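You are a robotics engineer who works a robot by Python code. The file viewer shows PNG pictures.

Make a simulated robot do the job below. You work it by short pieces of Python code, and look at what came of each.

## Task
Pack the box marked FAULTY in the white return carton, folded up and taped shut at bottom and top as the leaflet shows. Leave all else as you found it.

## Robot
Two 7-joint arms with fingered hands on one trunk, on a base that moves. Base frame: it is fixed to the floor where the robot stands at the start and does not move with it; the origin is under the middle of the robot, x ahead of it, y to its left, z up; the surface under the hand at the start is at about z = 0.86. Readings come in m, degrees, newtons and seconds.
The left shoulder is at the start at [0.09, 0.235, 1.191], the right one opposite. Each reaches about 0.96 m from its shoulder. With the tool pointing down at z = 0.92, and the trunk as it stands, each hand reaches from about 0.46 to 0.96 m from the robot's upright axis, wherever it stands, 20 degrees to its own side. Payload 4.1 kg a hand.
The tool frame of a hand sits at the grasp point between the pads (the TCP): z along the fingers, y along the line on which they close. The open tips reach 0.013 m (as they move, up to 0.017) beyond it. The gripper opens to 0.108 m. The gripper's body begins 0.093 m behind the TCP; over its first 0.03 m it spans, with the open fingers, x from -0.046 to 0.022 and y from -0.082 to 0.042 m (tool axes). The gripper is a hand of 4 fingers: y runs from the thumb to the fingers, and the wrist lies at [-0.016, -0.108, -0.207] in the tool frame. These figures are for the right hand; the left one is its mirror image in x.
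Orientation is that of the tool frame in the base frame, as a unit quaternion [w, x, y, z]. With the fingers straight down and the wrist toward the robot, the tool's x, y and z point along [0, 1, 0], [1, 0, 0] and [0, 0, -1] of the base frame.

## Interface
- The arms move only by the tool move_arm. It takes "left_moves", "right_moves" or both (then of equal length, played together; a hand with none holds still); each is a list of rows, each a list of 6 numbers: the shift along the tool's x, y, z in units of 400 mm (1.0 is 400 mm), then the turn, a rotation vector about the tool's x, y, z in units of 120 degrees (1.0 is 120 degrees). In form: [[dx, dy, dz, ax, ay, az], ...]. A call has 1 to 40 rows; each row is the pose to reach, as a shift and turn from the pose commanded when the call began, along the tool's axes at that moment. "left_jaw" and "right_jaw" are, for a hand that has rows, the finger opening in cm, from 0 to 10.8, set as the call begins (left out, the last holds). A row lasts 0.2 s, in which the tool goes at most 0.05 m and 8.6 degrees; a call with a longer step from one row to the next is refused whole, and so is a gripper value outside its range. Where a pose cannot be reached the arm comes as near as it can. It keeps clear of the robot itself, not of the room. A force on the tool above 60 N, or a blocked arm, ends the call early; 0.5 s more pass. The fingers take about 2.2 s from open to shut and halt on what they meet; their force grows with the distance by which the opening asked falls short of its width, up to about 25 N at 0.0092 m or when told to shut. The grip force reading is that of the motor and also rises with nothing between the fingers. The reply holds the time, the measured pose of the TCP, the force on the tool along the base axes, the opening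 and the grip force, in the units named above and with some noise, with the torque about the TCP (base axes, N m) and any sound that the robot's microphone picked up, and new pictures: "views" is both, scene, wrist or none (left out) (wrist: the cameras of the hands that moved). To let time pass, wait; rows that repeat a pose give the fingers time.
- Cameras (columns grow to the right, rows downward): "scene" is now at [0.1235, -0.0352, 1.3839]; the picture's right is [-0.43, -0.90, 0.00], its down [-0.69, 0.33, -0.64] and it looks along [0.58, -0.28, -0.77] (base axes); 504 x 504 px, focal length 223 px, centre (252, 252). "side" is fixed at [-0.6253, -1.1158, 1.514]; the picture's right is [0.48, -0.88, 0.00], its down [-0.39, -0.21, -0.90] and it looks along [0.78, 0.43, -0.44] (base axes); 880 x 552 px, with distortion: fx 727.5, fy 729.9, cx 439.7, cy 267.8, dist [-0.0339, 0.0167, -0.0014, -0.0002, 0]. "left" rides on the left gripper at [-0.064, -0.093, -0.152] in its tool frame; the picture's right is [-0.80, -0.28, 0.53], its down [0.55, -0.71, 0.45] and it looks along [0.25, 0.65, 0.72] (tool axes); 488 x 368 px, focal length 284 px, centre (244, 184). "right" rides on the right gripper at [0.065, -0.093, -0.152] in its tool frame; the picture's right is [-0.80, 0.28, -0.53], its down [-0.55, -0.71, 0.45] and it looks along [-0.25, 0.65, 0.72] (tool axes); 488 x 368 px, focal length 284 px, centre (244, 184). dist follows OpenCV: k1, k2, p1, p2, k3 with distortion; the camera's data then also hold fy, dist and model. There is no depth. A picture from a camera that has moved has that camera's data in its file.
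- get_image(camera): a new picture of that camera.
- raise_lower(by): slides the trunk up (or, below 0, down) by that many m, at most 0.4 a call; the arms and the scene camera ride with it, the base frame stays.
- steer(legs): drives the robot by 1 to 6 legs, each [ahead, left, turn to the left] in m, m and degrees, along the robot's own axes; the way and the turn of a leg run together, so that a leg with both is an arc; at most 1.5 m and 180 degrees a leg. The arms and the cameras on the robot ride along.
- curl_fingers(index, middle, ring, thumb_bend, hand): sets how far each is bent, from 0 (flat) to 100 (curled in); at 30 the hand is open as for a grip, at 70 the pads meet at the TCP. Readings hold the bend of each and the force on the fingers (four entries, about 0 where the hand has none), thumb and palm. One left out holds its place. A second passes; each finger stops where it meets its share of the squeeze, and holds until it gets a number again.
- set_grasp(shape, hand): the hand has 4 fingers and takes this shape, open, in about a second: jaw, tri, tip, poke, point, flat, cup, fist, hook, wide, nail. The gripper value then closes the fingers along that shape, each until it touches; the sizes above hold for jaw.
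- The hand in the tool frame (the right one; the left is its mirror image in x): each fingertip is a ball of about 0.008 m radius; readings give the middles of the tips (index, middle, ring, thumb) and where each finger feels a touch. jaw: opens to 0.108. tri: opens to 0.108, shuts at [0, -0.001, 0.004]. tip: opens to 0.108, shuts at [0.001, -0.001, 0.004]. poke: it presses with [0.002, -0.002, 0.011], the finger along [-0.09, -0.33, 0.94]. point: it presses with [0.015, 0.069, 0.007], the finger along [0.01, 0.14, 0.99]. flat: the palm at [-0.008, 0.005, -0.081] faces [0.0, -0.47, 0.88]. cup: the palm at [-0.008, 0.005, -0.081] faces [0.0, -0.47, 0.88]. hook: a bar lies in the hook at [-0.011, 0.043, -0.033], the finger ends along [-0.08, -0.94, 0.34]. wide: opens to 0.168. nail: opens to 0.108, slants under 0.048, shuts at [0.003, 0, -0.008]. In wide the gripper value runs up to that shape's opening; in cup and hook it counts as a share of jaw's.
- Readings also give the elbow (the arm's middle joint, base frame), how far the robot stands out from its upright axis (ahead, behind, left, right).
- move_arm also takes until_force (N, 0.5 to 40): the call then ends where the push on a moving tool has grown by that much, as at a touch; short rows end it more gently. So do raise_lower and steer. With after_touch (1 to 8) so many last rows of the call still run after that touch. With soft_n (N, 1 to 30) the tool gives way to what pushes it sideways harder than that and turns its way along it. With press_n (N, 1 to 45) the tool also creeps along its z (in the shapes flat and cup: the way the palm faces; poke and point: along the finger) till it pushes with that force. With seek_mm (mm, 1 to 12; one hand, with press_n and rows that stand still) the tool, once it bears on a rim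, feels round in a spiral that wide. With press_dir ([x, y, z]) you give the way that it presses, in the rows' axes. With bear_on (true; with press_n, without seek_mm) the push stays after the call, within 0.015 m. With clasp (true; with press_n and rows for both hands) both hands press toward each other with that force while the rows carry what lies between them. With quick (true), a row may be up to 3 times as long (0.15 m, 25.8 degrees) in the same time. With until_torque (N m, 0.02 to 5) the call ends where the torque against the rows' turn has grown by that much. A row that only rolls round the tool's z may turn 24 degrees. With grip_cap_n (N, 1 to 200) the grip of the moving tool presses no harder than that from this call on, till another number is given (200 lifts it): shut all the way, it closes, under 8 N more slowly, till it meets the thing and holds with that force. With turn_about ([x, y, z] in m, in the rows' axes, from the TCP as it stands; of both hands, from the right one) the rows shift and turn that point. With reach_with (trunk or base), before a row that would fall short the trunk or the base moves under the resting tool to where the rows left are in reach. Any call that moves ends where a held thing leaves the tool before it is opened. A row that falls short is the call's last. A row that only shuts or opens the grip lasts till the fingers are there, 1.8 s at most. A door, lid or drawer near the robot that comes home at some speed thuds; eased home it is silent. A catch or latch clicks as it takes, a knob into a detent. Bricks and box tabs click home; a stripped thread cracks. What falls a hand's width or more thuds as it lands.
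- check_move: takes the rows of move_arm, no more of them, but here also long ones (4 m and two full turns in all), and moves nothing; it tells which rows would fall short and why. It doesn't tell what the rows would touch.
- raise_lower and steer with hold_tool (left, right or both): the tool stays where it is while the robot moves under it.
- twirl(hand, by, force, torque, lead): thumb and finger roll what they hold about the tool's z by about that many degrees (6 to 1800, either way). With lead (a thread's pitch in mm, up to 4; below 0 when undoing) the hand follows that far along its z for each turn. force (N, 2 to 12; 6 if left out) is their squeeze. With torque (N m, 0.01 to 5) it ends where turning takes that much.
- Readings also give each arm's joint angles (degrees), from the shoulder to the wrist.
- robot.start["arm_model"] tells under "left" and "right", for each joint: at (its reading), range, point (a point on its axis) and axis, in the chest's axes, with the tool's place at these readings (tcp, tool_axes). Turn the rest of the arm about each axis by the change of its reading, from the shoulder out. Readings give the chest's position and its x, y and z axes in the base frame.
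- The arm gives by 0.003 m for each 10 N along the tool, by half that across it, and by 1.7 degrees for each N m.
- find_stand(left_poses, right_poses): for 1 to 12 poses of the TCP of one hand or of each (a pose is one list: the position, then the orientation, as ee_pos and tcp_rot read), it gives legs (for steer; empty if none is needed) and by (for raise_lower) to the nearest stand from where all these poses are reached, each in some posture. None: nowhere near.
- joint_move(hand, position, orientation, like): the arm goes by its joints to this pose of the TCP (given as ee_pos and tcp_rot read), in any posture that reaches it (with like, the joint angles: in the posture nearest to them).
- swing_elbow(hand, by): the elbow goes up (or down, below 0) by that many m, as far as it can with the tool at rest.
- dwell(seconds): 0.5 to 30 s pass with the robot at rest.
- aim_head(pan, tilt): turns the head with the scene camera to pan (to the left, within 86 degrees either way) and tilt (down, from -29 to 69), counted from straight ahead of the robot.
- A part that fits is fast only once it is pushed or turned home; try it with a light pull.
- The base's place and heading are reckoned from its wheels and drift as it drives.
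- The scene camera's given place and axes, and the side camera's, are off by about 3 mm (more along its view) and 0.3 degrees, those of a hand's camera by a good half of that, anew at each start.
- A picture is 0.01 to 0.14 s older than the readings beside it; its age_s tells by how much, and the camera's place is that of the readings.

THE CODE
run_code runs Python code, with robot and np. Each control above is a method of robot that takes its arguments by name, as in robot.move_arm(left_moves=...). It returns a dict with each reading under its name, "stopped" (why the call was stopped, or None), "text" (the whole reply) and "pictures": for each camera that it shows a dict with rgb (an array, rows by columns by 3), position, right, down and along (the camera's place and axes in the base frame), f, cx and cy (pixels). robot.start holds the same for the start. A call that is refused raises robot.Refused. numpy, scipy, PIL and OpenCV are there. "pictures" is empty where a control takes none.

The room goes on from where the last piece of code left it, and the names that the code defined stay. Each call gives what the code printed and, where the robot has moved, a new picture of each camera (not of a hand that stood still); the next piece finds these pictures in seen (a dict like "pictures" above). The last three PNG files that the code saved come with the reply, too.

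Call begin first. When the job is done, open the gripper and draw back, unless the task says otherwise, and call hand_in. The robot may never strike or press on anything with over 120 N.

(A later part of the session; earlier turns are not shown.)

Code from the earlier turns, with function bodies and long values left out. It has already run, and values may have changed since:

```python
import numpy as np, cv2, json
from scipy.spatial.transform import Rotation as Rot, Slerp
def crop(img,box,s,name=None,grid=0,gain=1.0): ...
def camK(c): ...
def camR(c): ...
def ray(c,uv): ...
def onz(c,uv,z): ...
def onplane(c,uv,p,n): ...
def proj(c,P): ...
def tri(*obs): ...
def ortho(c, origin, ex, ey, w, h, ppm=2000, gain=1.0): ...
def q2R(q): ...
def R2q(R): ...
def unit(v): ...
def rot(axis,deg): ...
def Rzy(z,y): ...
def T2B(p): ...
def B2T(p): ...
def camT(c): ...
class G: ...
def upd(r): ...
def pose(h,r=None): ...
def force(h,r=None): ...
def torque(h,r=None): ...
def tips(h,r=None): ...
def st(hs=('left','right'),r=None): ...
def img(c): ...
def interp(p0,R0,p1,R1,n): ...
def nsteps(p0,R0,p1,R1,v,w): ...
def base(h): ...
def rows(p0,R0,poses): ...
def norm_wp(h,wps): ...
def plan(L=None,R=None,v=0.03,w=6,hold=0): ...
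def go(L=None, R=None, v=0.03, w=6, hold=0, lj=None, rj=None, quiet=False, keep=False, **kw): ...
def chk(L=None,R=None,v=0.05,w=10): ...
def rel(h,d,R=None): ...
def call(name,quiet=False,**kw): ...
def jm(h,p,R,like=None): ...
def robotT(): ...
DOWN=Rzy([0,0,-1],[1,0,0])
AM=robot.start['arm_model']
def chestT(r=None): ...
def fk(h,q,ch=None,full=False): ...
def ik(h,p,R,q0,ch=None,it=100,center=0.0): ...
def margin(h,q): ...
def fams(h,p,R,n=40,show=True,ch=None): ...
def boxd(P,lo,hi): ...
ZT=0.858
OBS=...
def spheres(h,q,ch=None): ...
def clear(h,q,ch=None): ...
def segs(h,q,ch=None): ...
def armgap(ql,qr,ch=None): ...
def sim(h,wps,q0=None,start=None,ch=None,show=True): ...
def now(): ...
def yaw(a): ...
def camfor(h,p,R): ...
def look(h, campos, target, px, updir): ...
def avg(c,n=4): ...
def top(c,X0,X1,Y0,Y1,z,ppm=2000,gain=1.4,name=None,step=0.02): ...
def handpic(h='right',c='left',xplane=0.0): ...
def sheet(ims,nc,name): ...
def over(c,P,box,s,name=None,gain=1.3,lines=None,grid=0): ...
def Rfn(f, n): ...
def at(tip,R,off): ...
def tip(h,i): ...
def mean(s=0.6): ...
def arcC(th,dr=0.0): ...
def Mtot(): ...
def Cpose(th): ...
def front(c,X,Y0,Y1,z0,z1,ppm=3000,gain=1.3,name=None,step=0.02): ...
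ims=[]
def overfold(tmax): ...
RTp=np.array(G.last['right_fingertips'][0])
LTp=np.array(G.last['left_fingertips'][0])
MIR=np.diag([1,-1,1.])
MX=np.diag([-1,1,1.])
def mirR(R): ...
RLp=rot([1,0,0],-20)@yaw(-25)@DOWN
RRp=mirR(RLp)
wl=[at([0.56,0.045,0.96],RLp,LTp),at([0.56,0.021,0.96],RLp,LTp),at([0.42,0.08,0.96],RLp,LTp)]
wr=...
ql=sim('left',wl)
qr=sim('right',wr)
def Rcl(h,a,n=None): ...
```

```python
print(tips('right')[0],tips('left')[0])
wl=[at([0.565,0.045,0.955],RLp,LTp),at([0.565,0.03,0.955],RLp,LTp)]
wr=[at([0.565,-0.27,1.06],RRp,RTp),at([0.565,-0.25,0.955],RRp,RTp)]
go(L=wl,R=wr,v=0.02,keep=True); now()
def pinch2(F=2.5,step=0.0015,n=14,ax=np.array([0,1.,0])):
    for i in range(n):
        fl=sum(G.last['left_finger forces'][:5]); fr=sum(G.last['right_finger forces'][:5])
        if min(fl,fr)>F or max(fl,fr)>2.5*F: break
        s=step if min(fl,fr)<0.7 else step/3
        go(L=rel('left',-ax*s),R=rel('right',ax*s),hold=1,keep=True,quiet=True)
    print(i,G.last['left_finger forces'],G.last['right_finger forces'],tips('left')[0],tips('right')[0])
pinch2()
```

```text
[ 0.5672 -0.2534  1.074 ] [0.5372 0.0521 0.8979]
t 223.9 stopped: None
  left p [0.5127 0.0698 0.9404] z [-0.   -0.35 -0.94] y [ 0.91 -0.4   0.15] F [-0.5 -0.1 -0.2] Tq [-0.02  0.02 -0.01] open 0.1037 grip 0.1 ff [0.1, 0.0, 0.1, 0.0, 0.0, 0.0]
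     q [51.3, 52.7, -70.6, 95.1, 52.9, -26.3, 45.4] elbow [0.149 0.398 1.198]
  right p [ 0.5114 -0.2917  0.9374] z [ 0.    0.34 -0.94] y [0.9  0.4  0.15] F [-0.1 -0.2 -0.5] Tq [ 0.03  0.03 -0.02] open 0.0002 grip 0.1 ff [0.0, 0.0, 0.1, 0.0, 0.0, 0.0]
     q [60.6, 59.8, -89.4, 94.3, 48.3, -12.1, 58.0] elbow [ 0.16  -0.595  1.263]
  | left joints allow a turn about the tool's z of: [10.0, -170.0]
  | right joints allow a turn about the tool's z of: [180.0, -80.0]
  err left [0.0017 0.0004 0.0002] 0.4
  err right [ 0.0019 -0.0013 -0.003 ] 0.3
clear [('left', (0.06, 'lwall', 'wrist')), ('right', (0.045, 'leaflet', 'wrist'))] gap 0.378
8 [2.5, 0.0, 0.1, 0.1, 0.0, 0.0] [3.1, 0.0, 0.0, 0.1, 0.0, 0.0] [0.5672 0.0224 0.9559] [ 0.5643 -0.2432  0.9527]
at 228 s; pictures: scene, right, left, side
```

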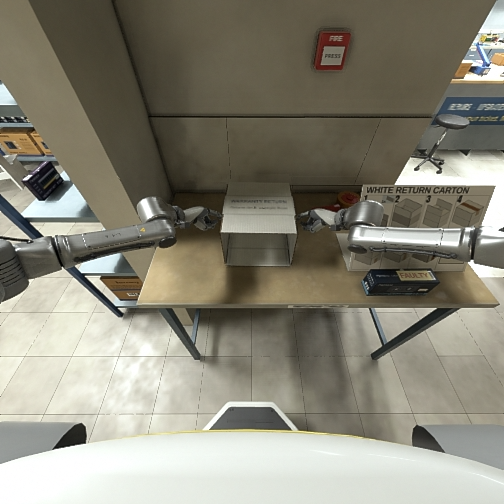

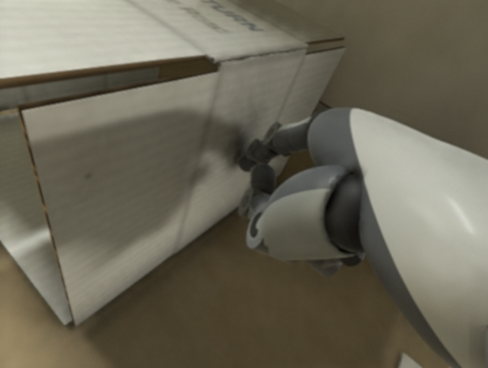

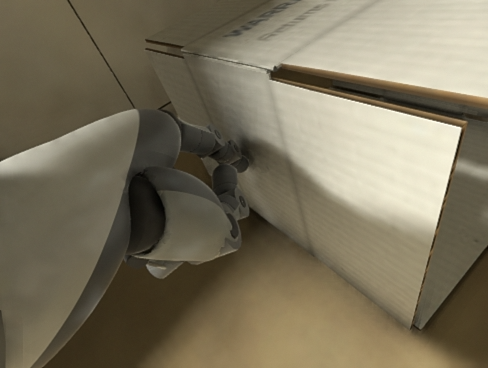

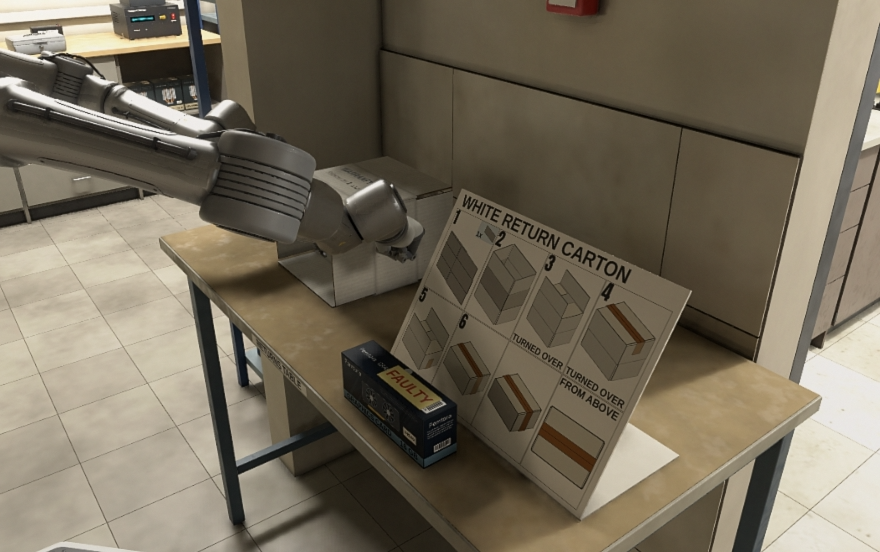

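```python
go(L=rel('left',[0,-0.0005,0.001]),R=rel('right',[0,0.0005,0.001]),keep=True,quiet=True)
d=[-0.145,0.07,0.001]
go(L=rel('left',d),R=rel('right',d),v=0.008,hold=2,keep=True)
go(L=rel('left',[0,0,-0.002]),R=rel('right',[0,0,-0.002]),keep=True,quiet=True)
go(L=rel('left',[0,0.035,0]),R=rel('right',[0,-0.035,0]),v=0.008,quiet=True); now()
top(img('scene'),0.24,0.62,-0.25,0.15,1.029,2500,1.2,'a.png')
```

```text
t 234.3 stopped: None
  left p [0.3684 0.1307 0.9433] z [ 0.   -0.35 -0.94] y [ 0.91 -0.39  0.15] F [-1.   2.2 -1.4] Tq [0.02 0.01 0.16] open 0.1037 grip 0.1 ff [3.2, 0.0, 0.0, 0.0, 0.1, 0.0]
     q [30.9, 68.2, -61.8, 118.9, 34.5, -27.3, 56.6] elbow [0.029 0.484 1.204]
  right p [ 0.365  -0.2099  0.9387] z [ 0.    0.34 -0.94] y [0.91 0.39 0.15] F [-0.3 -2.3 -0.7] Tq [ 0.04  0.03 -0.17] open 0.1038 grip 0.0 ff [3.2, 0.0, 0.1, 0.0, 0.1, 0.0]
     q [39.0, 59.4, -72.4, 119.6, 17.6, -35.6, 75.3] elbow [ 0.088 -0.62   1.18 ]
  | left_touch: [[-0.0199, 0.0711, 0.0068], -, -, -]
  | right_touch: [[0.0195, 0.073, 0.0055], -, -, -]
  | left joints allow a turn about the tool's z of: [20.0, -130.0]
  | right joints allow a turn about the tool's z of: [120.0, -330.0]
  err left [0.0024 0.0018 0.0011] 0.4
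  err right [ 0.0006  0.     -0.0037] 0.4
clear [('left', (0.128, 'lwall', 'hand')), ('right', (0.134, 'fbox', 'wrist'))] gap 0.429
at 236 s; pictures: scene, right, left, side, a.png
```

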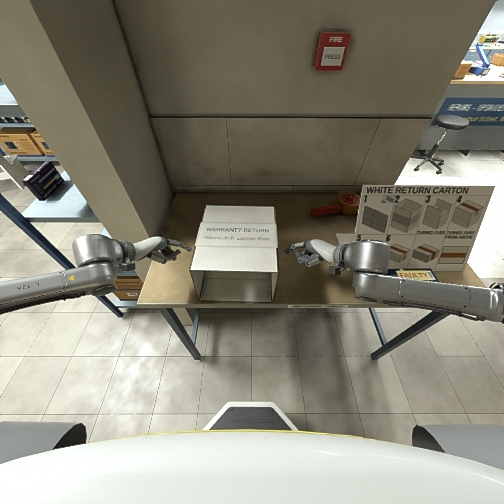

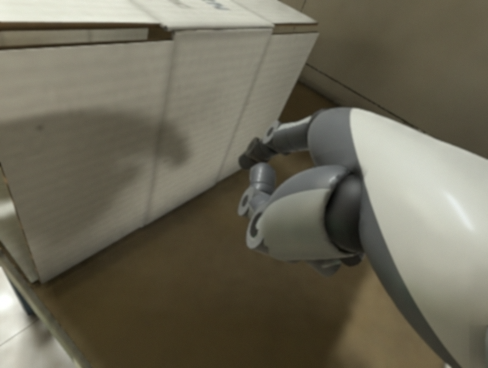

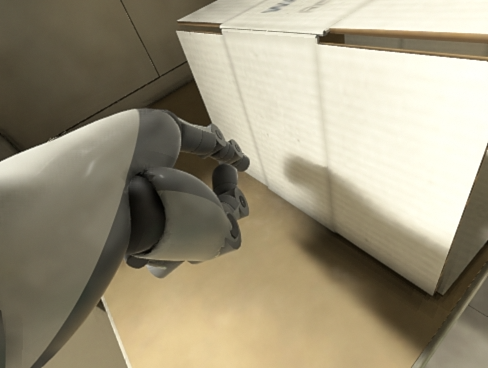

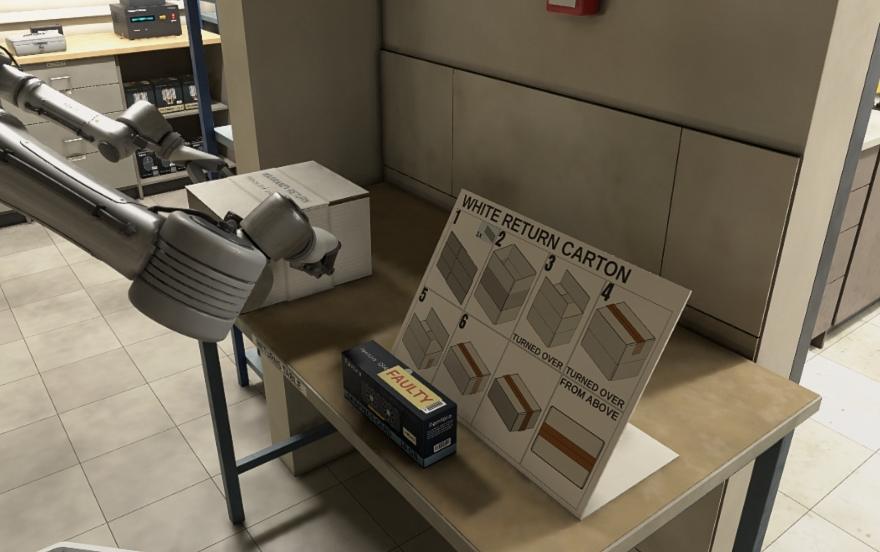

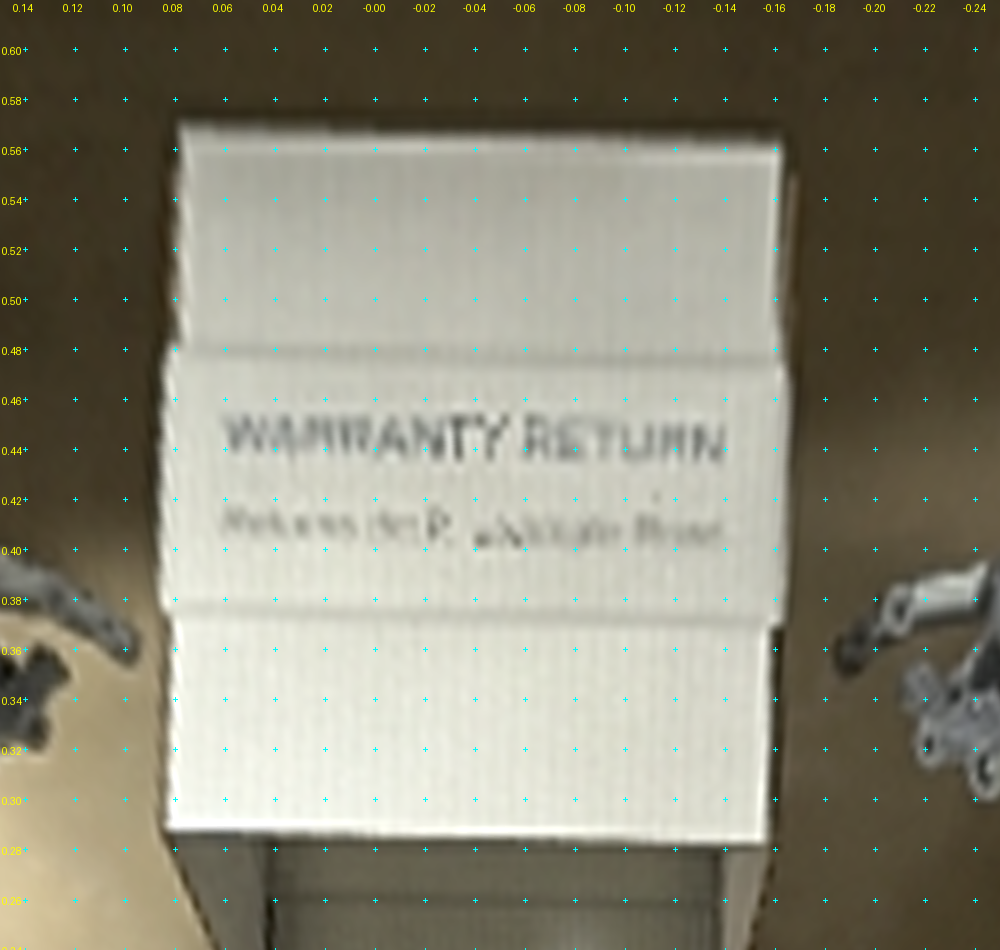

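```python
go(L=rel('left',[-0.03,0.03,0.04]),R=rel('right',[-0.03,-0.03,0.04]),quiet=True)
call('set_grasp',shape='jaw',hand='left',quiet=True); call('set_grasp',shape='jaw',hand='right',quiet=True)
CC=np.array([0.423,-0.040,0.945]); HL=0.1245
JC=np.array([-0.007,0.0,0.0125])  # contact centre in right tool frame
def clasp_pose(h,C,a,gap=0.0,half=None,psi=0):
    half=HL if half is None else half
    s=1 if h=='left' else -1; R=yaw(psi)@Rcl(h,a); o=JC*np.array([-s,1,1])
    return at(np.array(C)+yaw(psi)@np.array([0,s*(half+gap),0]),R,o)
wl=[clasp_pose('left',CC+[-0.02,0,0.04],20,0.03)]; wr=[clasp_pose('right',CC+[-0.02,0,0.04],20,0.03)]
sim('left',wl); sim('right',wr)
go(L=wl,R=wr,lj=4,rj=4); now()
```

```text
left q [  56.   68. -104.  102.   70.   35.  104.] margin 22 err 0.0 clear (0.087, 'table', 'hand') elb [0.1  0.46 1.27]
right q [ 29.  56. -62. 107.  60.   5. 100.] margin 19 err 0.0 clear (0.024, 'fbox', 'wrist') elb [ 0.05 -0.62  1.14]
t 243.8 stopped: None
  left p [0.4067 0.1258 0.9934] z [ 0. -1.  0.] y [ 0.94  0.   -0.34] F [-0.8 -1.  -0.1] Tq [-0.01 -0.04 -0.01] open 0.0407 grip 0.1 ff [0.1, 0.1, 0.0, 0.0, 0.1, 0.0]
     q [61.9, 67.4, -112.1, 103.1, 75.5, 39.5, 100.6] elbow [0.117 0.453 1.289]
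  right p [ 0.406  -0.2087  0.991 ] z [-0.01  1.    0.  ] y [ 0.94  0.01 -0.35] F [-0.3  0.1 -0.4] Tq [0.02 0.01 0.02] open 0.041 grip 0.0 ff [0.0, 0.1, 0.0, 0.1, 0.0, 0.0]
     q [28.7, 56.7, -62.4, 106.6, 55.8, 6.4, 103.6] elbow [ 0.052 -0.617  1.136]
  | left joints allow a turn about the tool's z of: [110.0, -50.0]
  | right joints allow a turn about the tool's z of: [20.0, -120.0]
  err left [ 0.0013 -0.0012  0.0018] 0.1
  err right [ 0.0006 -0.0017 -0.0006] 0.5
clear [('left', (0.091, 'table', 'hand')), ('right', (0.024, 'fbox', 'wrist'))] gap 0.465
at 244 s; pictures: scene, right, left, side
```

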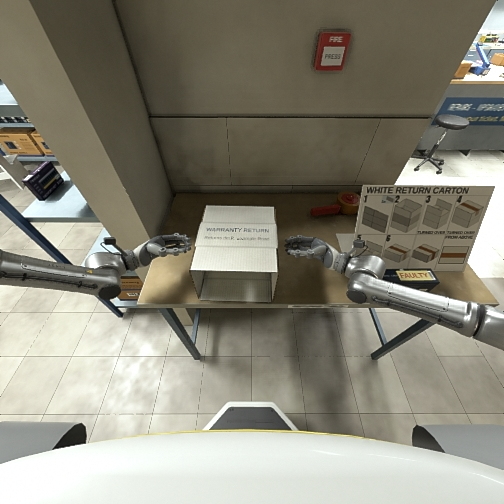

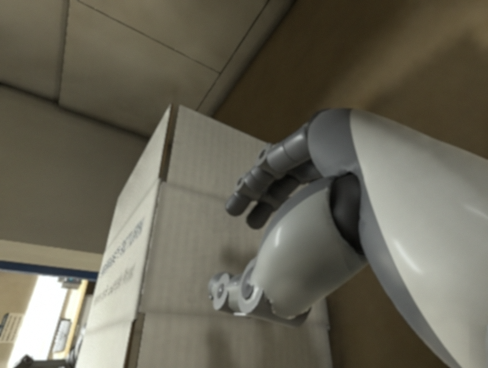

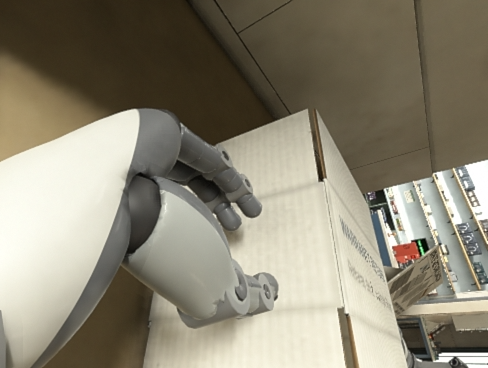

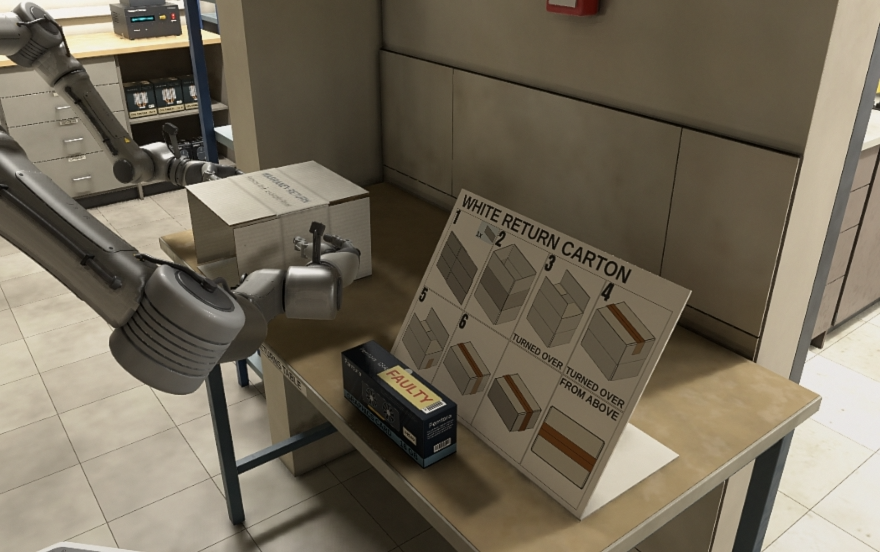

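```python
call('swing_elbow',hand='left',by=-0.19,quiet=True); st('left'); now()
def turnpath(h,C0,a0,gap=0.0):
    return [clasp_pose(h,C0,a0,gap),clasp_pose(h,C0+[0,0,0.04],a0,gap),clasp_pose(h,C0+[-0.01,0,0.095],a0+30,gap),clasp_pose(h,C0+[-0.02,0,0.10],a0+60,gap),clasp_pose(h,C0+[-0.03,0,0.075],a0+90,gap)]
wl=turnpath('left',CC,18); wr=turnpath('right',CC,18)
sim('left',wl); sim('right',wr); chk(L=wl,R=wr)
```

```text
t 245.9 stopped: None
  left p [0.4054 0.127  0.9934] z [-0.   -1.   -0.01] y [ 0.94  0.   -0.34] F [-0.6 -0.3  0.7] Tq [ 0.04  0.03 -0.01] open 0.0407 grip 0.0 ff [0.0, 0.0, 0.0, 0.0, 0.0, 0.1]
     q [16.4, 53.6, -43.5, 86.5, -19.1, 28.1, 171.2] elbow [-0.012  0.439  1.1  ]
clear [('left', (0.092, 'table', 'hand')), ('right', (0.025, 'fbox', 'wrist'))] gap 0.466
left q [ 20.  48. -50.  79.  -9.  28. 158.] margin 8 err 0.0 clear (0.045, 'table', 'wrist') elb [0.02 0.41 1.08]
left q [ 22.  53. -52.  87.  -5.  24. 158.] margin 14 err 0.0 clear (0.084, 'table', 'wrist') elb [0.02 0.43 1.11]
left q [ 58.  72. -96. 104.  30.  17. 168.] margin 4 err 0.0 clear (0.09, 'lwall', 'cam') elb [0.1  0.47 1.3 ]
left q [  97.   60. -147.  109.   63.   33.  172.] margin 0 err 0.03 clear (0.056, 'lwall', 'cam') elb [0.19 0.38 1.43]
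left q [  98.   57. -147.  120.   83.   24.  172.] margin 0 err 0.126 clear (0.081, 'lwall', 'cam') elb [0.2  0.36 1.43]
right q [ 31.  49. -66.  97.  56.  10. 100.] margin 42 err 0.0 clear (0.017, 'fbox', 'wrist') elb [ 0.07 -0.58  1.11]
right q [ 29.  50. -59. 103.  57.   3.  99.] margin 41 err 0.0 clear (0.041, 'fbox', 'wrist') elb [ 0.06 -0.59  1.11]
right q [ 34.  56. -52. 114.  74. -24. 117.] margin 30 err 0.0 clear (0.061, 'fbox', 'wrist') elb [ 0.08 -0.61  1.16]
right q [ 43.  58. -52. 110. 100. -43. 125.] margin 30 err 0.0 clear (0.109, 'leaflet', 'wrist') elb [ 0.11 -0.61  1.2 ]
right q [ 47.  53. -53.  97. 119. -61. 132.] margin 37 err 0.0 clear (0.061, 'leaflet', 'wrist') elb [ 0.14 -0.58  1.2 ]
left hand would fall short: row 9, 10, 11, 12 (row 9: joint 3, 7 at its end (1 is at the shoulder); short by 0.002 m and 8.0 degrees; another posture of the arm reaches the last pose; with reach_with the robot looks for a place from which the rows are in reach)
left fingertips at the last pose, as now bent (base frame): [[0.402, -0.08, 0.989], [0.387, -0.073, 0.995], [0.374, -0.063, 0.999], [0.41, -0.082, 1.045]]
right fingertips at the last pose, as now bent (base frame): [[0.294, -0.321, 0.988], [0.278, -0.314, 0.994], [0.261, -0.311, 0.999], [0.3, -0.325, 1.045]]
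at 246 s; pictures: scene, side
```

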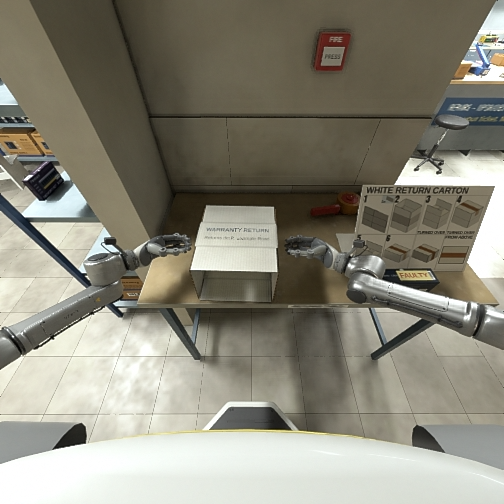

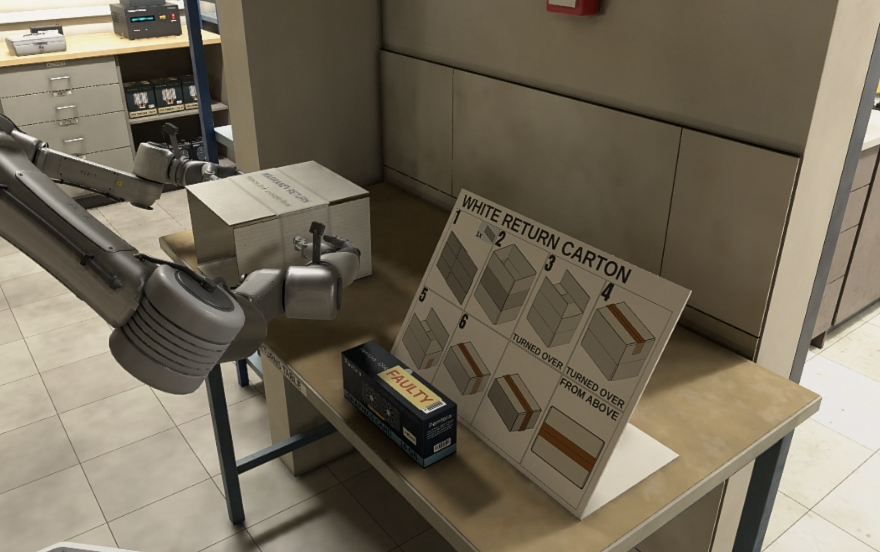

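```python
call('swing_elbow',hand='left',by=0.06,quiet=True)
call('steer',legs=[[0.04,0.055,0]],hold_tool='both',quiet=True); print(robotT()); st(); now()
wl=turnpath('left',CC,20); wr=turnpath('right',CC,20)
sim('left',wl); sim('right',wr); chk(L=wl,R=wr)
```

```text
(np.float64(-0.15975362482802472), np.float64(-0.03484923749964605), 0.3999999999999986)
t 249.2 stopped: None
  left p [0.4081 0.1254 0.9931] z [-0. -1. -0.] y [ 0.94 -0.   -0.34] F [-0.1  0.3  0.5] Tq [ 0.04  0.02 -0.01] open 0.0407 grip 0.1 ff [0.0, 0.1, 0.0, 0.0, 0.1, 0.0]
     q [18.0, 58.3, -55.6, 104.4, 13.7, 12.2, 139.8] elbow [0.028 0.507 1.123]
  right p [ 0.4077 -0.2097  0.9904] z [-0.  1.  0.] y [ 0.94  0.   -0.35] F [-0.1  0.6 -0.3] Tq [-0.02  0.    0.01] open 0.041 grip 0.2 ff [0.0, 0.0, 0.1, 0.0, 0.1, 0.0]
     q [27.2, 66.2, -67.7, 110.4, 54.7, 15.0, 105.7] elbow [ 0.06  -0.598  1.18 ]
clear [('left', (0.092, 'table', 'hand')), ('right', (0.025, 'fbox', 'wrist'))] gap 0.465
left q [ 21.  51. -60.  97.  19.  13. 133.] margin 36 err 0.0 clear (0.047, 'table', 'hand') elb [0.05 0.48 1.09]
left q [ 22.  55. -58. 104.  21.   8. 133.] margin 39 err 0.0 clear (0.087, 'table', 'hand') elb [0.06 0.5  1.11]
left q [ 50.  71. -84. 118.  54.  -1. 144.] margin 26 err 0.0 clear (0.086, 'lwall', 'cam') elb [0.13 0.53 1.27]
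left q [ 100.   57. -147.  116.   67.   29.  172.] margin 0 err 0.007 clear (0.045, 'lwall', 'cam') elb [0.24 0.41 1.44]
left q [ 100.   53. -147.  125.   87.   25.  172.] margin 0 err 0.101 clear (0.056, 'lwall', 'cam') elb [0.26 0.39 1.44]
right q [ 29.  58. -70. 103.  55.  15. 103.] margin 38 err 0.0 clear (0.018, 'fbox', 'wrist') elb [ 0.08 -0.57  1.14]
right q [ 27.  61. -64. 109.  58.   9. 102.] margin 35 err 0.0 clear (0.044, 'fbox', 'wrist') elb [ 0.07 -0.58  1.16]
right q [ 47.  72. -74. 120.  89.  -7. 111.] margin 24 err 0.0 clear (0.063, 'fbox', 'wrist') elb [ 0.12 -0.6   1.27]
right q [ 51.  71. -67. 114. 119. -33. 112.] margin 25 err 0.0 clear (0.106, 'leaflet', 'wrist') elb [ 0.13 -0.59  1.28]
right q [ 51.  64. -64. 101. 133. -56. 123.] margin 31 err 0.0 clear (0.058, 'leaflet', 'wrist') elb [ 0.16 -0.57  1.25]
every row is in reach
left fingertips at the last pose, as now bent (base frame): [[0.401, -0.077, 0.989], [0.386, -0.07, 0.996], [0.373, -0.06, 1.001], [0.411, -0.08, 1.045]]
right fingertips at the last pose, as now bent (base frame): [[0.293, -0.32, 0.989], [0.276, -0.313, 0.995], [0.26, -0.31, 1.001], [0.3, -0.325, 1.045]]
at 249 s; pictures: scene, side
```

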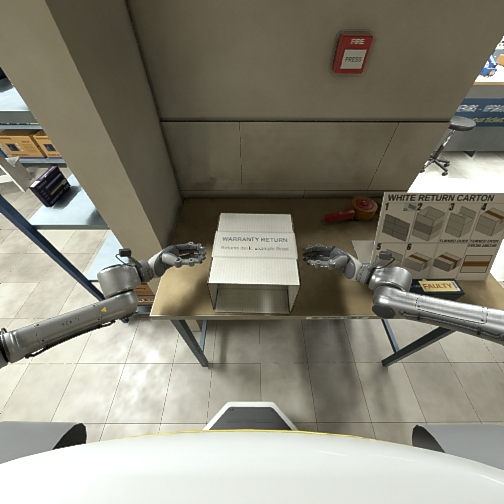

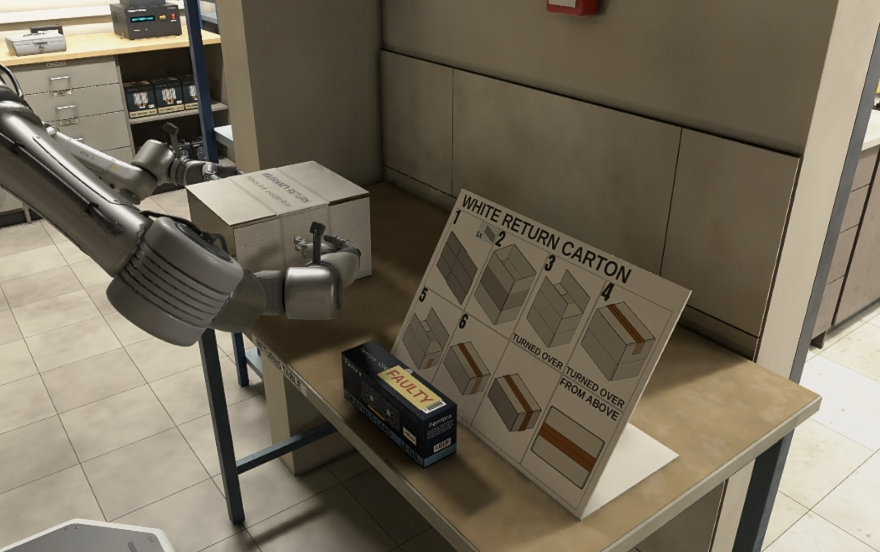

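```python
wl=turnpath('left',CC,20,0.02); wr=turnpath('right',CC,20,0.02)
for i in (1,2,3,4,3,2,1):
    r=go(L=wl[i],R=wr[i],v=0.02,w=4,quiet=True)
    print(i,r['stopped'],r['left_joint angles'],r['right_joint angles'],(pose('left')[0]-wl[i][0]).round(3),(pose('right')[0]-wr[i][0]).round(3)); now()
```

```text
1 None [21.0, 56.8, -57.2, 101.8, 14.4, 12.2, 140.1] [28.4, 63.5, -66.5, 108.5, 55.3, 13.0, 105.4] [0.001 0.002 0.   ] [0.001 0.    0.002]
clear [('left', (0.082, 'lwall', 'hand')), ('right', (0.033, 'fbox', 'wrist'))] gap 0.445
2 None [50.2, 72.7, -87.4, 115.3, 34.2, 5.7, 161.9] [61.2, 75.2, -98.8, 118.6, 64.3, 8.7, 136.0] [-0.  0. -0.] [-0.001  0.001 -0.001]
clear [('left', (0.088, 'lwall', 'cam')), ('right', (0.122, 'leaflet', 'wrist'))] gap 0.443
3 None [98.5, 61.3, -146.1, 115.5, 61.3, 28.6, 172.4] [97.6, 63.7, -146.0, 115.1, 58.7, 28.5, 172.6] [-0.001 -0.    -0.001] [-0.001  0.003 -0.002]
clear [('left', (0.044, 'lwall', 'cam')), ('right', (0.11, 'leaflet', 'cam'))] gap 0.441
4 None [97.8, 61.3, -145.5, 115.7, 62.1, 28.0, 171.9] [97.6, 63.1, -146.3, 115.1, 60.1, 28.8, 171.4] [ 0.009 -0.003  0.027] [0.011 0.003 0.027]
clear [('left', (0.047, 'lwall', 'cam')), ('right', (0.112, 'leaflet', 'cam'))] gap 0.439
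3 None [98.1, 61.1, -145.9, 115.7, 61.9, 28.2, 172.7] [97.5, 63.2, -146.1, 115.5, 60.6, 28.4, 171.6] [-0.003 -0.003 -0.002] [-0.001  0.004 -0.002]
clear [('left', (0.047, 'lwall', 'cam')), ('right', (0.113, 'leaflet', 'cam'))] gap 0.438
2 None [77.6, 71.1, -116.0, 120.0, 89.8, 16.2, 117.0] [78.1, 72.8, -118.6, 119.5, 82.2, 17.7, 123.7] [-0.     0.001 -0.001] [-0.003 -0.001 -0.001]
clear [('left', (0.086, 'lwall', 'cam')), ('right', (0.122, 'leaflet', 'wrist'))] gap 0.445
1 None [64.3, 63.7, -112.2, 111.2, 92.8, 37.5, 82.9] [62.4, 65.5, -110.8, 110.8, 89.7, 37.4, 85.3] [-0. -0. -0.] [ 0.002 -0.    -0.   ]
clear [('left', (0.084, 'lwall', 'hand')), ('right', (0.033, 'fbox', 'wrist'))] gap 0.443
at 261 s; pictures: scene, right, left, side
```

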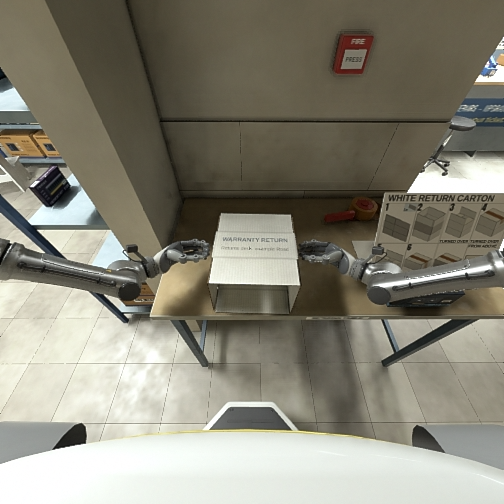

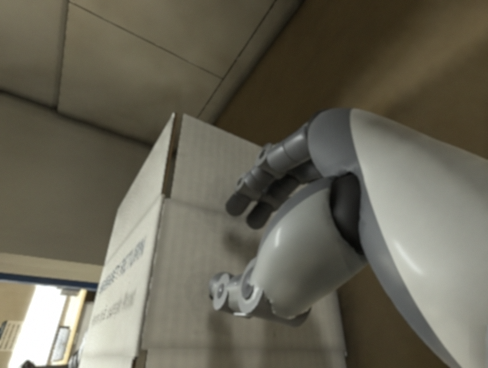

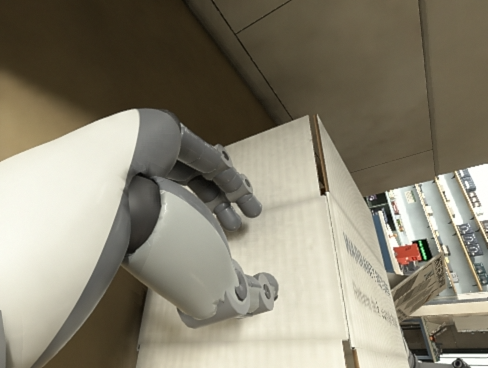

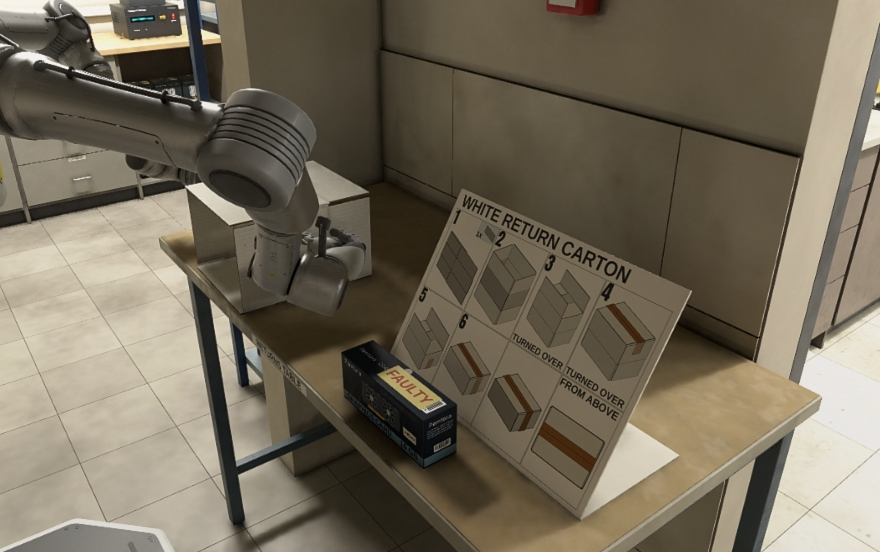

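```python
_upd=upd
def upd(r):
    if not r['stopped'] and ('out of reach' in r['text'] or 'fall short' in r['text']):
        r['stopped']='SHORT: '+[l for l in r['text'].split('\n') if 'out of reach' in l or 'fall short' in l][0]
    return _upd(r)
wl=turnpath('left',CC,25,0.02); wr=turnpath('right',CC,25,0.02)
go(L=wl[1],R=wr[1],quiet=True)
call('raise_lower',by=-0.13,hold_tool='both',quiet=True); st(); now()
for h in('left','right'):
    call('swing_elbow',hand=h,by=float(1.03-G.last[h+'_elbow'][2]),quiet=True)
st(); now()
sim('left',wl); sim('right',wr)
```

```text
t 264.6 stopped: None
  left p [0.4266 0.1173 0.9928] z [ 0. -1.  0.] y [ 0.91  0.   -0.42] F [0.1 0.2 0.9] Tq [ 0.02  0.02 -0.01] open 0.0407 grip 0.0 ff [0.0, 0.0, 0.0, 0.1, 0.0, 0.0]
     q [79.5, 76.0, -111.0, 125.5, 104.6, 25.1, 85.0] elbow [0.149 0.514 1.254]
  right p [ 0.4269 -0.1973  0.9913] z [ 0.  1. -0.] y [ 0.91 -0.   -0.42] F [-0.4 -0.7 -0.9] Tq [0.05 0.01 0.01] open 0.041 grip 0.0 ff [0.0, 0.0, 0.1, 0.0, 0.0, 0.0]
     q [78.0, 78.1, -110.7, 125.4, 99.7, 24.7, 88.5] elbow [ 0.14  -0.589  1.256]
clear [('left', (0.083, 'lwall', 'hand')), ('right', (0.041, 'fbox', 'wrist'))] gap 0.444
t 267.3 stopped: SHORT: right hand out of reach, approached as far as the arm can: row 1
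  left p [0.4256 0.118  0.9917] z [ 0. -1.  0.] y [ 0.91  0.   -0.42] F [ 0.7  0.3 -0.5] Tq [-0.01  0.01 -0.01] open 0.0407 grip 0.0 ff [0.0, 0.0, 0.1, 0.0, 0.1, 0.0]
     q [56.0, 79.2, -72.4, 124.6, 134.7, 4.0, 55.3] elbow [0.106 0.547 1.176]
  right p [ 0.4271 -0.1967  0.9916] z [ 0.  1. -0.] y [ 0.91 -0.   -0.42] F [-0.1 -0.2  0.7] Tq [-0.05 -0.01  0.01] open 0.041 grip 0.0 ff [0.1, 0.0, 0.0, 0.1, 0.0, 0.0]
     q [59.4, 81.5, -81.9, 126.8, 108.3, 9.8, 79.7] elbow [ 0.105 -0.613  1.193]
  | right hand out of reach, approached as far as the arm can: row 1
clear [('left', (0.083, 'lwall', 'hand')), ('right', (0.04, 'fbox', 'wrist'))] gap 0.444
left q [ 50.  75. -71. 122. 126.   4.  59.] margin 21 err 0.0 clear (0.047, 'table', 'hand') elb [0.11 0.54 1.14]
left q [ 59.  79. -76. 125. 129.   6.  61.] margin 19 err 0.0 clear (0.082, 'lwall', 'hand') elb [0.11 0.54 1.18]
left q [ 88.  83. -97. 125. 138. -12.  90.] margin 18 err 0.0 clear (0.073, 'lwall', 'cam') elb [0.12 0.53 1.28]
left q [ 84.  80. -85. 117. 144. -39. 112.] margin 20 err 0.0 clear (0.025, 'lwall', 'cam') elb [0.13 0.52 1.27]
left q [ 76.  74. -77. 105. 152. -61. 128.] margin 12 err 0.0 clear (-0.005, 'lwall', 'cam') elb [0.16 0.51 1.23]
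right q [ 52.  78. -79. 123.  98.  10.  84.] margin 19 err 0.0 clear (0.009, 'fbox', 'wrist') elb [ 0.11 -0.61  1.15]
right q [ 57.  81. -79. 126. 107.   8.  81.] margin 18 err 0.0 clear (0.037, 'fbox', 'wrist') elb [ 0.1  -0.61  1.18]
right q [ 70.  86. -78. 126. 124. -18. 101.] margin 17 err 0.0 clear (0.059, 'fbox', 'wrist') elb [ 0.1  -0.61  1.24]
right q [ 71.  82. -70. 117. 138. -44. 116.] margin 20 err 0.0 clear (0.091, 'leaflet', 'cam') elb [ 0.12 -0.6   1.24]
right q [ 67.  75. -67. 105. 148. -65. 131.] margin 16 err 0.0 clear (0.041, 'leaflet', 'wrist') elb [ 0.15 -0.58  1.21]
at 267 s; pictures: scene, right, left, side
```

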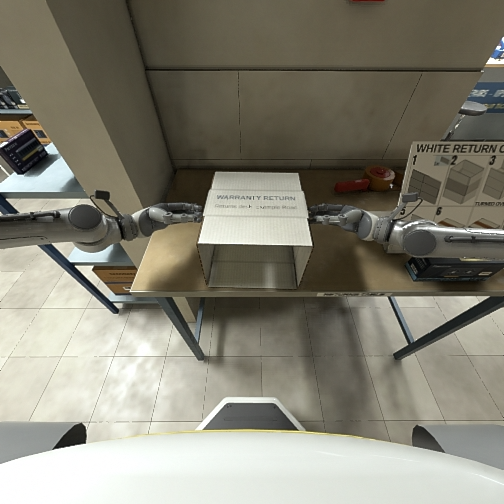

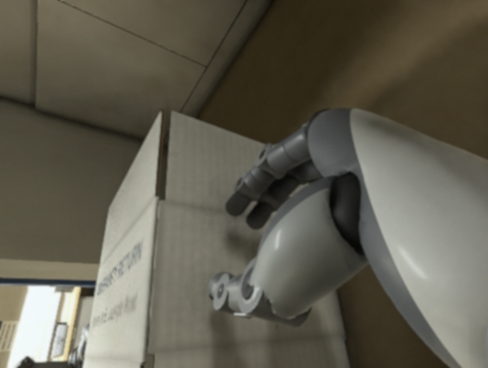

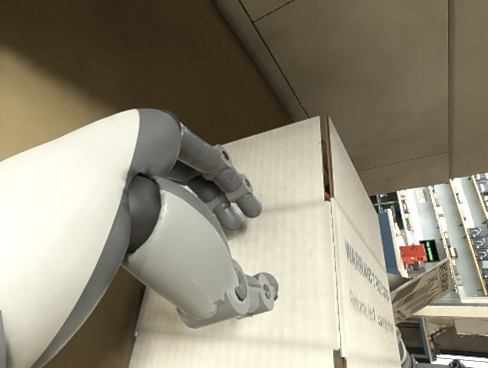

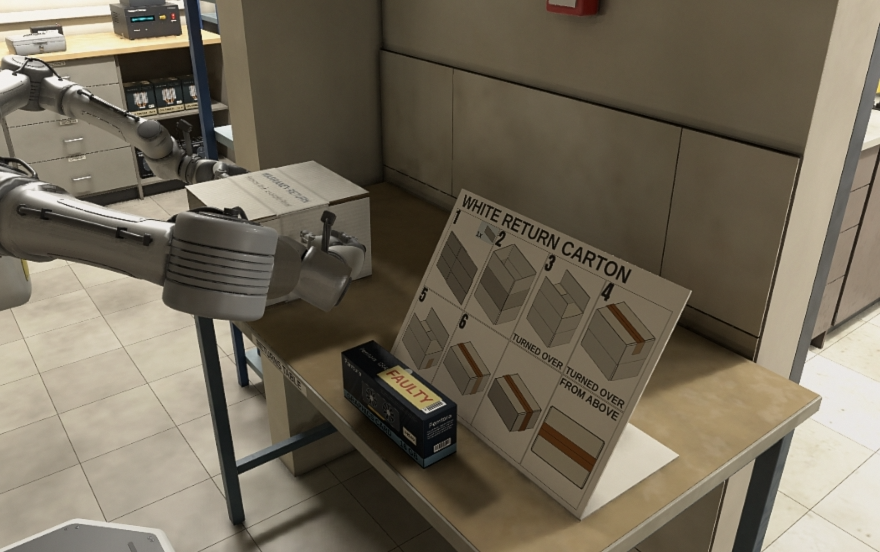

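```python
def ike(h,p,R,q0,ez,ch=None,it=60):
    lim=np.array(AM[h]['range']); q=np.array(q0,float)
    for k in range(it):
        pp,RR,pts,axs=fk(h,q,ch,True)
        e=np.r_[p-pp,0.3*Rot.from_matrix(R@RR.T).as_rotvec(),0.5*(ez-pts[3][2])]
        Je=np.zeros(7); Je[:3]=np.cross(axs[:3],pts[3]-pts[:3])[:,2]*0.5
        J=np.r_[np.cross(axs,pp-pts).T,0.3*axs.T,Je[None]]
        if np.linalg.norm(e)<2e-4: break
        dq=np.degrees(np.linalg.solve(J.T@J+1e-5*np.eye(7),J.T@e)); s=np.abs(dq).max()
        if s>15: dq*=15/s
        q=np.clip(q+dq,lim[:,0],lim[:,1])
    return q,np.linalg.norm(e)
def jsweep(h,q1,q0=None):
    q0=np.array(G.last[h+'_joint angles'] if q0 is None else q0); P=[fk(h,q0+(q1-q0)*t)[0] for t in np.linspace(0,1,15)]
    print('sweep',h,np.min(P,0),np.max(P,0),min(clear(h,q0+(q1-q0)*t) for t in np.linspace(0,1,15)))
def turnpath(h,C0,a0,gap=0.0):
    return [clasp_pose(h,C0,a0,gap),clasp_pose(h,C0+[0,0,0.04],a0,gap),clasp_pose(h,C0+[-0.02,-0.01,0.095],a0+30,gap),clasp_pose(h,C0+[-0.035,-0.02,0.10],a0+60,gap),clasp_pose(h,C0+[-0.04,-0.025,0.075],a0+90,gap)]
Q={}
for h in('left','right'):
    w=turnpath(h,CC,20,0.02); p,R=clasp_pose(h,CC+[-0.04,0,0.06],20,0.05)
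    for ez in (1.0,1.04):
        q,e=ike(h,p,R,[30,55,-35,125,40,-20,110],ez); print(h,ez,q.round(0),round(e,4),clear(h,q))
    Q[h]=q; jsweep(h,q); sim(h,w,q0=q,start=(p,R))
```

```text
left 1.0 [ 10.  63. -20. 132.  79. -24.  92.] 0.0 (0.107, 'table', 'hand')
left 1.04 [ 14.  70. -28. 132.  76. -15.  96.] 0.0 (0.107, 'table', 'hand')
sweep left [0.3852 0.1018 0.9932] [0.4241 0.147  1.0116] (0.083, 'lwall', 'hand')
left q [ 19.  60. -35. 122.  74. -16.  90.] margin 17 err 0.0 clear (0.047, 'table', 'hand') elb [0.04 0.52 0.99]
left q [ 19.  60. -31. 125.  71. -20.  97.] margin 19 err 0.0 clear (0.082, 'lwall', 'hand') elb [0.04 0.53 1.  ]
left q [ 29.  66. -27. 131.  85. -42. 125.] margin 13 err 0.0 clear (0.088, 'lwall', 'hand') elb [0.07 0.54 1.05]
left q [ 39.  67. -29. 125. 107. -57. 139.] margin 14 err 0.0 clear (0.053, 'lwall', 'cam') elb [0.11 0.53 1.09]
left q [ 47.  64. -37. 114. 126. -69. 149.] margin 21 err 0.0 clear (0.019, 'lwall', 'cam') elb [0.14 0.51 1.1 ]
right 1.0 [  7.  63. -14. 131.  87. -26.  85.] 0.0 (0.036, 'fbox', 'wrist')
right 1.04 [ 10.  70. -21. 131.  88. -18.  86.] 0.0 (0.036, 'fbox', 'wrist')
sweep right [ 0.3854 -0.227   0.9934] [ 0.4228 -0.168   1.0116] (0.036, 'fbox', 'wrist')
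right q [ 16.  60. -30. 122.  84. -19.  81.] margin 17 err 0.0 clear (0.004, 'fbox', 'wrist') elb [ 0.03 -0.59  0.99]
right q [ 17.  62. -27. 125.  80. -21.  90.] margin 19 err 0.0 clear (0.03, 'fbox', 'wrist') elb [ 0.03 -0.59  1.  ]
right q [ 26.  71. -23. 129.  95. -40. 116.] margin 15 err 0.0 clear (0.05, 'fbox', 'wrist') elb [ 0.05 -0.62  1.08]
right q [ 35.  74. -25. 122. 117. -59. 128.] margin 17 err 0.0 clear (0.097, 'leaflet', 'cam') elb [ 0.08 -0.62  1.11]
right q [ 42.  70. -32. 109. 131. -75. 140.] margin 25 err 0.0 clear (0.043, 'leaflet', 'cam') elb [ 0.11 -0.6   1.11]
at 267 s; pictures: none, as the robot has not moved
```

```python
PL=clasp_pose('left',CC+[-0.05,0,0.07],20,0.06); PR=clasp_pose('right',CC+[-0.05,0,0.07],20,0.06)
go(L=PL,R=PR,quiet=True)
for h,P in(('left',PL),('right',PR)):
    q,e=ike(h,*P,Q[h],1.03); jsweep(h,q); jm(h,*P,like=q)
wl=turnpath('left',CC,20,0.02); wr=turnpath('right',CC,20,0.02)
for i in (1,2,3,4,3,2,1):
    r=go(L=wl[i],R=wr[i],v=0.02,w=4,quiet=True)
    print(i,r['stopped'],r['left_joint angles'],r['right_joint angles'],(pose('left')[0]-wl[i][0]).round(3),(pose('right')[0]-wr[i][0]).round(3)); now()
    if r['stopped']: break
```

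```text
sweep left [0.3645 0.1353 1.0211] [0.3754 0.157  1.0234] (0.115, 'lwall', 'hand')
t 270.6 stopped: None
  left p [0.3749 0.1572 1.022 ] z [-0. -1. -0.] y [ 0.94 -0.   -0.34] F [-0.7  0.1  0.4] Tq [-0.    0.03  0.  ] open 0.0407 grip 0.0 ff [0.0, 0.0, 0.0, 0.0, 0.0, 0.0]
     q [8.9, 69.4, -19.8, 133.6, 83.2, -19.2, 90.7] elbow [-0.018  0.563  1.038]
sweep right [ 0.3709 -0.2372  1.0162] [ 0.3756 -0.1938  1.0237] (0.046, 'fbox', 'wrist')
t 272.5 stopped: None
  right p [ 0.3761 -0.2376  1.0205] z [-0.  1. -0.] y [ 0.94  0.   -0.34] F [ 0.1 -0.7  0.5] Tq [ 0.04  0.04 -0.02] open 0.0412 grip 0.0 ff [0.0, 0.1, 0.0, 0.1, 0.0, 0.0]
     q [47.9, 91.8, -75.1, 134.5, 87.7, 13.9, 92.4] elbow [ 0.032 -0.642  1.209]
1 None [17.0, 58.0, -27.1, 125.6, 73.1, -23.3, 93.7] [53.5, 80.8, -76.2, 126.6, 105.4, 10.8, 77.0] [-0.     0.002 -0.003] [ 0.    -0.     0.001]
clear [('left', (0.082, 'lwall', 'hand')), ('right', (0.032, 'fbox', 'wrist'))] gap 0.446
2 None [27.6, 64.6, -24.0, 130.9, 84.7, -44.1, 124.4] [75.0, 88.7, -84.6, 129.0, 127.5, -11.8, 92.9] [ 0.002 -0.001  0.003] [-0.001  0.001 -0.   ]
clear [('left', (0.096, 'lwall', 'cam')), ('right', (0.12, 'fbox', 'wrist'))] gap 0.442
3 None [37.7, 65.9, -26.3, 126.1, 106.0, -59.2, 140.3] [80.3, 87.6, -83.2, 120.6, 144.0, -37.3, 106.0] [-0.001 -0.002  0.   ] [0.001 0.    0.   ]
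clear [('left', (0.057, 'lwall', 'cam')), ('right', (0.102, 'leaflet', 'cam'))] gap 0.442
4 None [43.4, 62.3, -31.0, 114.6, 123.2, -72.2, 151.0] [79.7, 80.2, -84.0, 107.1, 154.8, -59.6, 119.0] [-0. -0. -0.] [ 0.002 -0.001 -0.001]
clear [('left', (0.021, 'lwall', 'cam')), ('right', (0.046, 'leaflet', 'cam'))] gap 0.444
3 None [38.2, 66.3, -26.5, 125.4, 107.0, -59.7, 139.6] [78.3, 87.9, -80.7, 121.2, 142.2, -37.9, 107.5] [0.001 0.001 0.001] [-0.002  0.     0.003]
clear [('left', (0.055, 'lwall', 'cam')), ('right', (0.106, 'leaflet', 'cam'))] gap 0.446
2 None [27.6, 65.4, -24.5, 131.2, 84.9, -43.7, 124.5] [72.0, 88.6, -80.8, 128.5, 127.7, -13.3, 92.9] [ 0.     0.001 -0.   ] [-0.002  0.001 -0.002]
clear [('left', (0.1, 'lwall', 'cam')), ('right', (0.119, 'fbox', 'wrist'))] gap 0.444
1 None [16.8, 57.9, -27.3, 126.2, 70.9, -22.9, 95.5] [52.1, 80.5, -73.7, 126.3, 108.2, 9.4, 74.2] [-0.001 -0.001  0.001] [ 0.003 -0.001  0.001]
clear [('left', (0.087, 'lwall', 'hand')), ('right', (0.032, 'fbox', 'wrist'))] gap 0.444
at 287 s; pictures: scene, right, left, side
```

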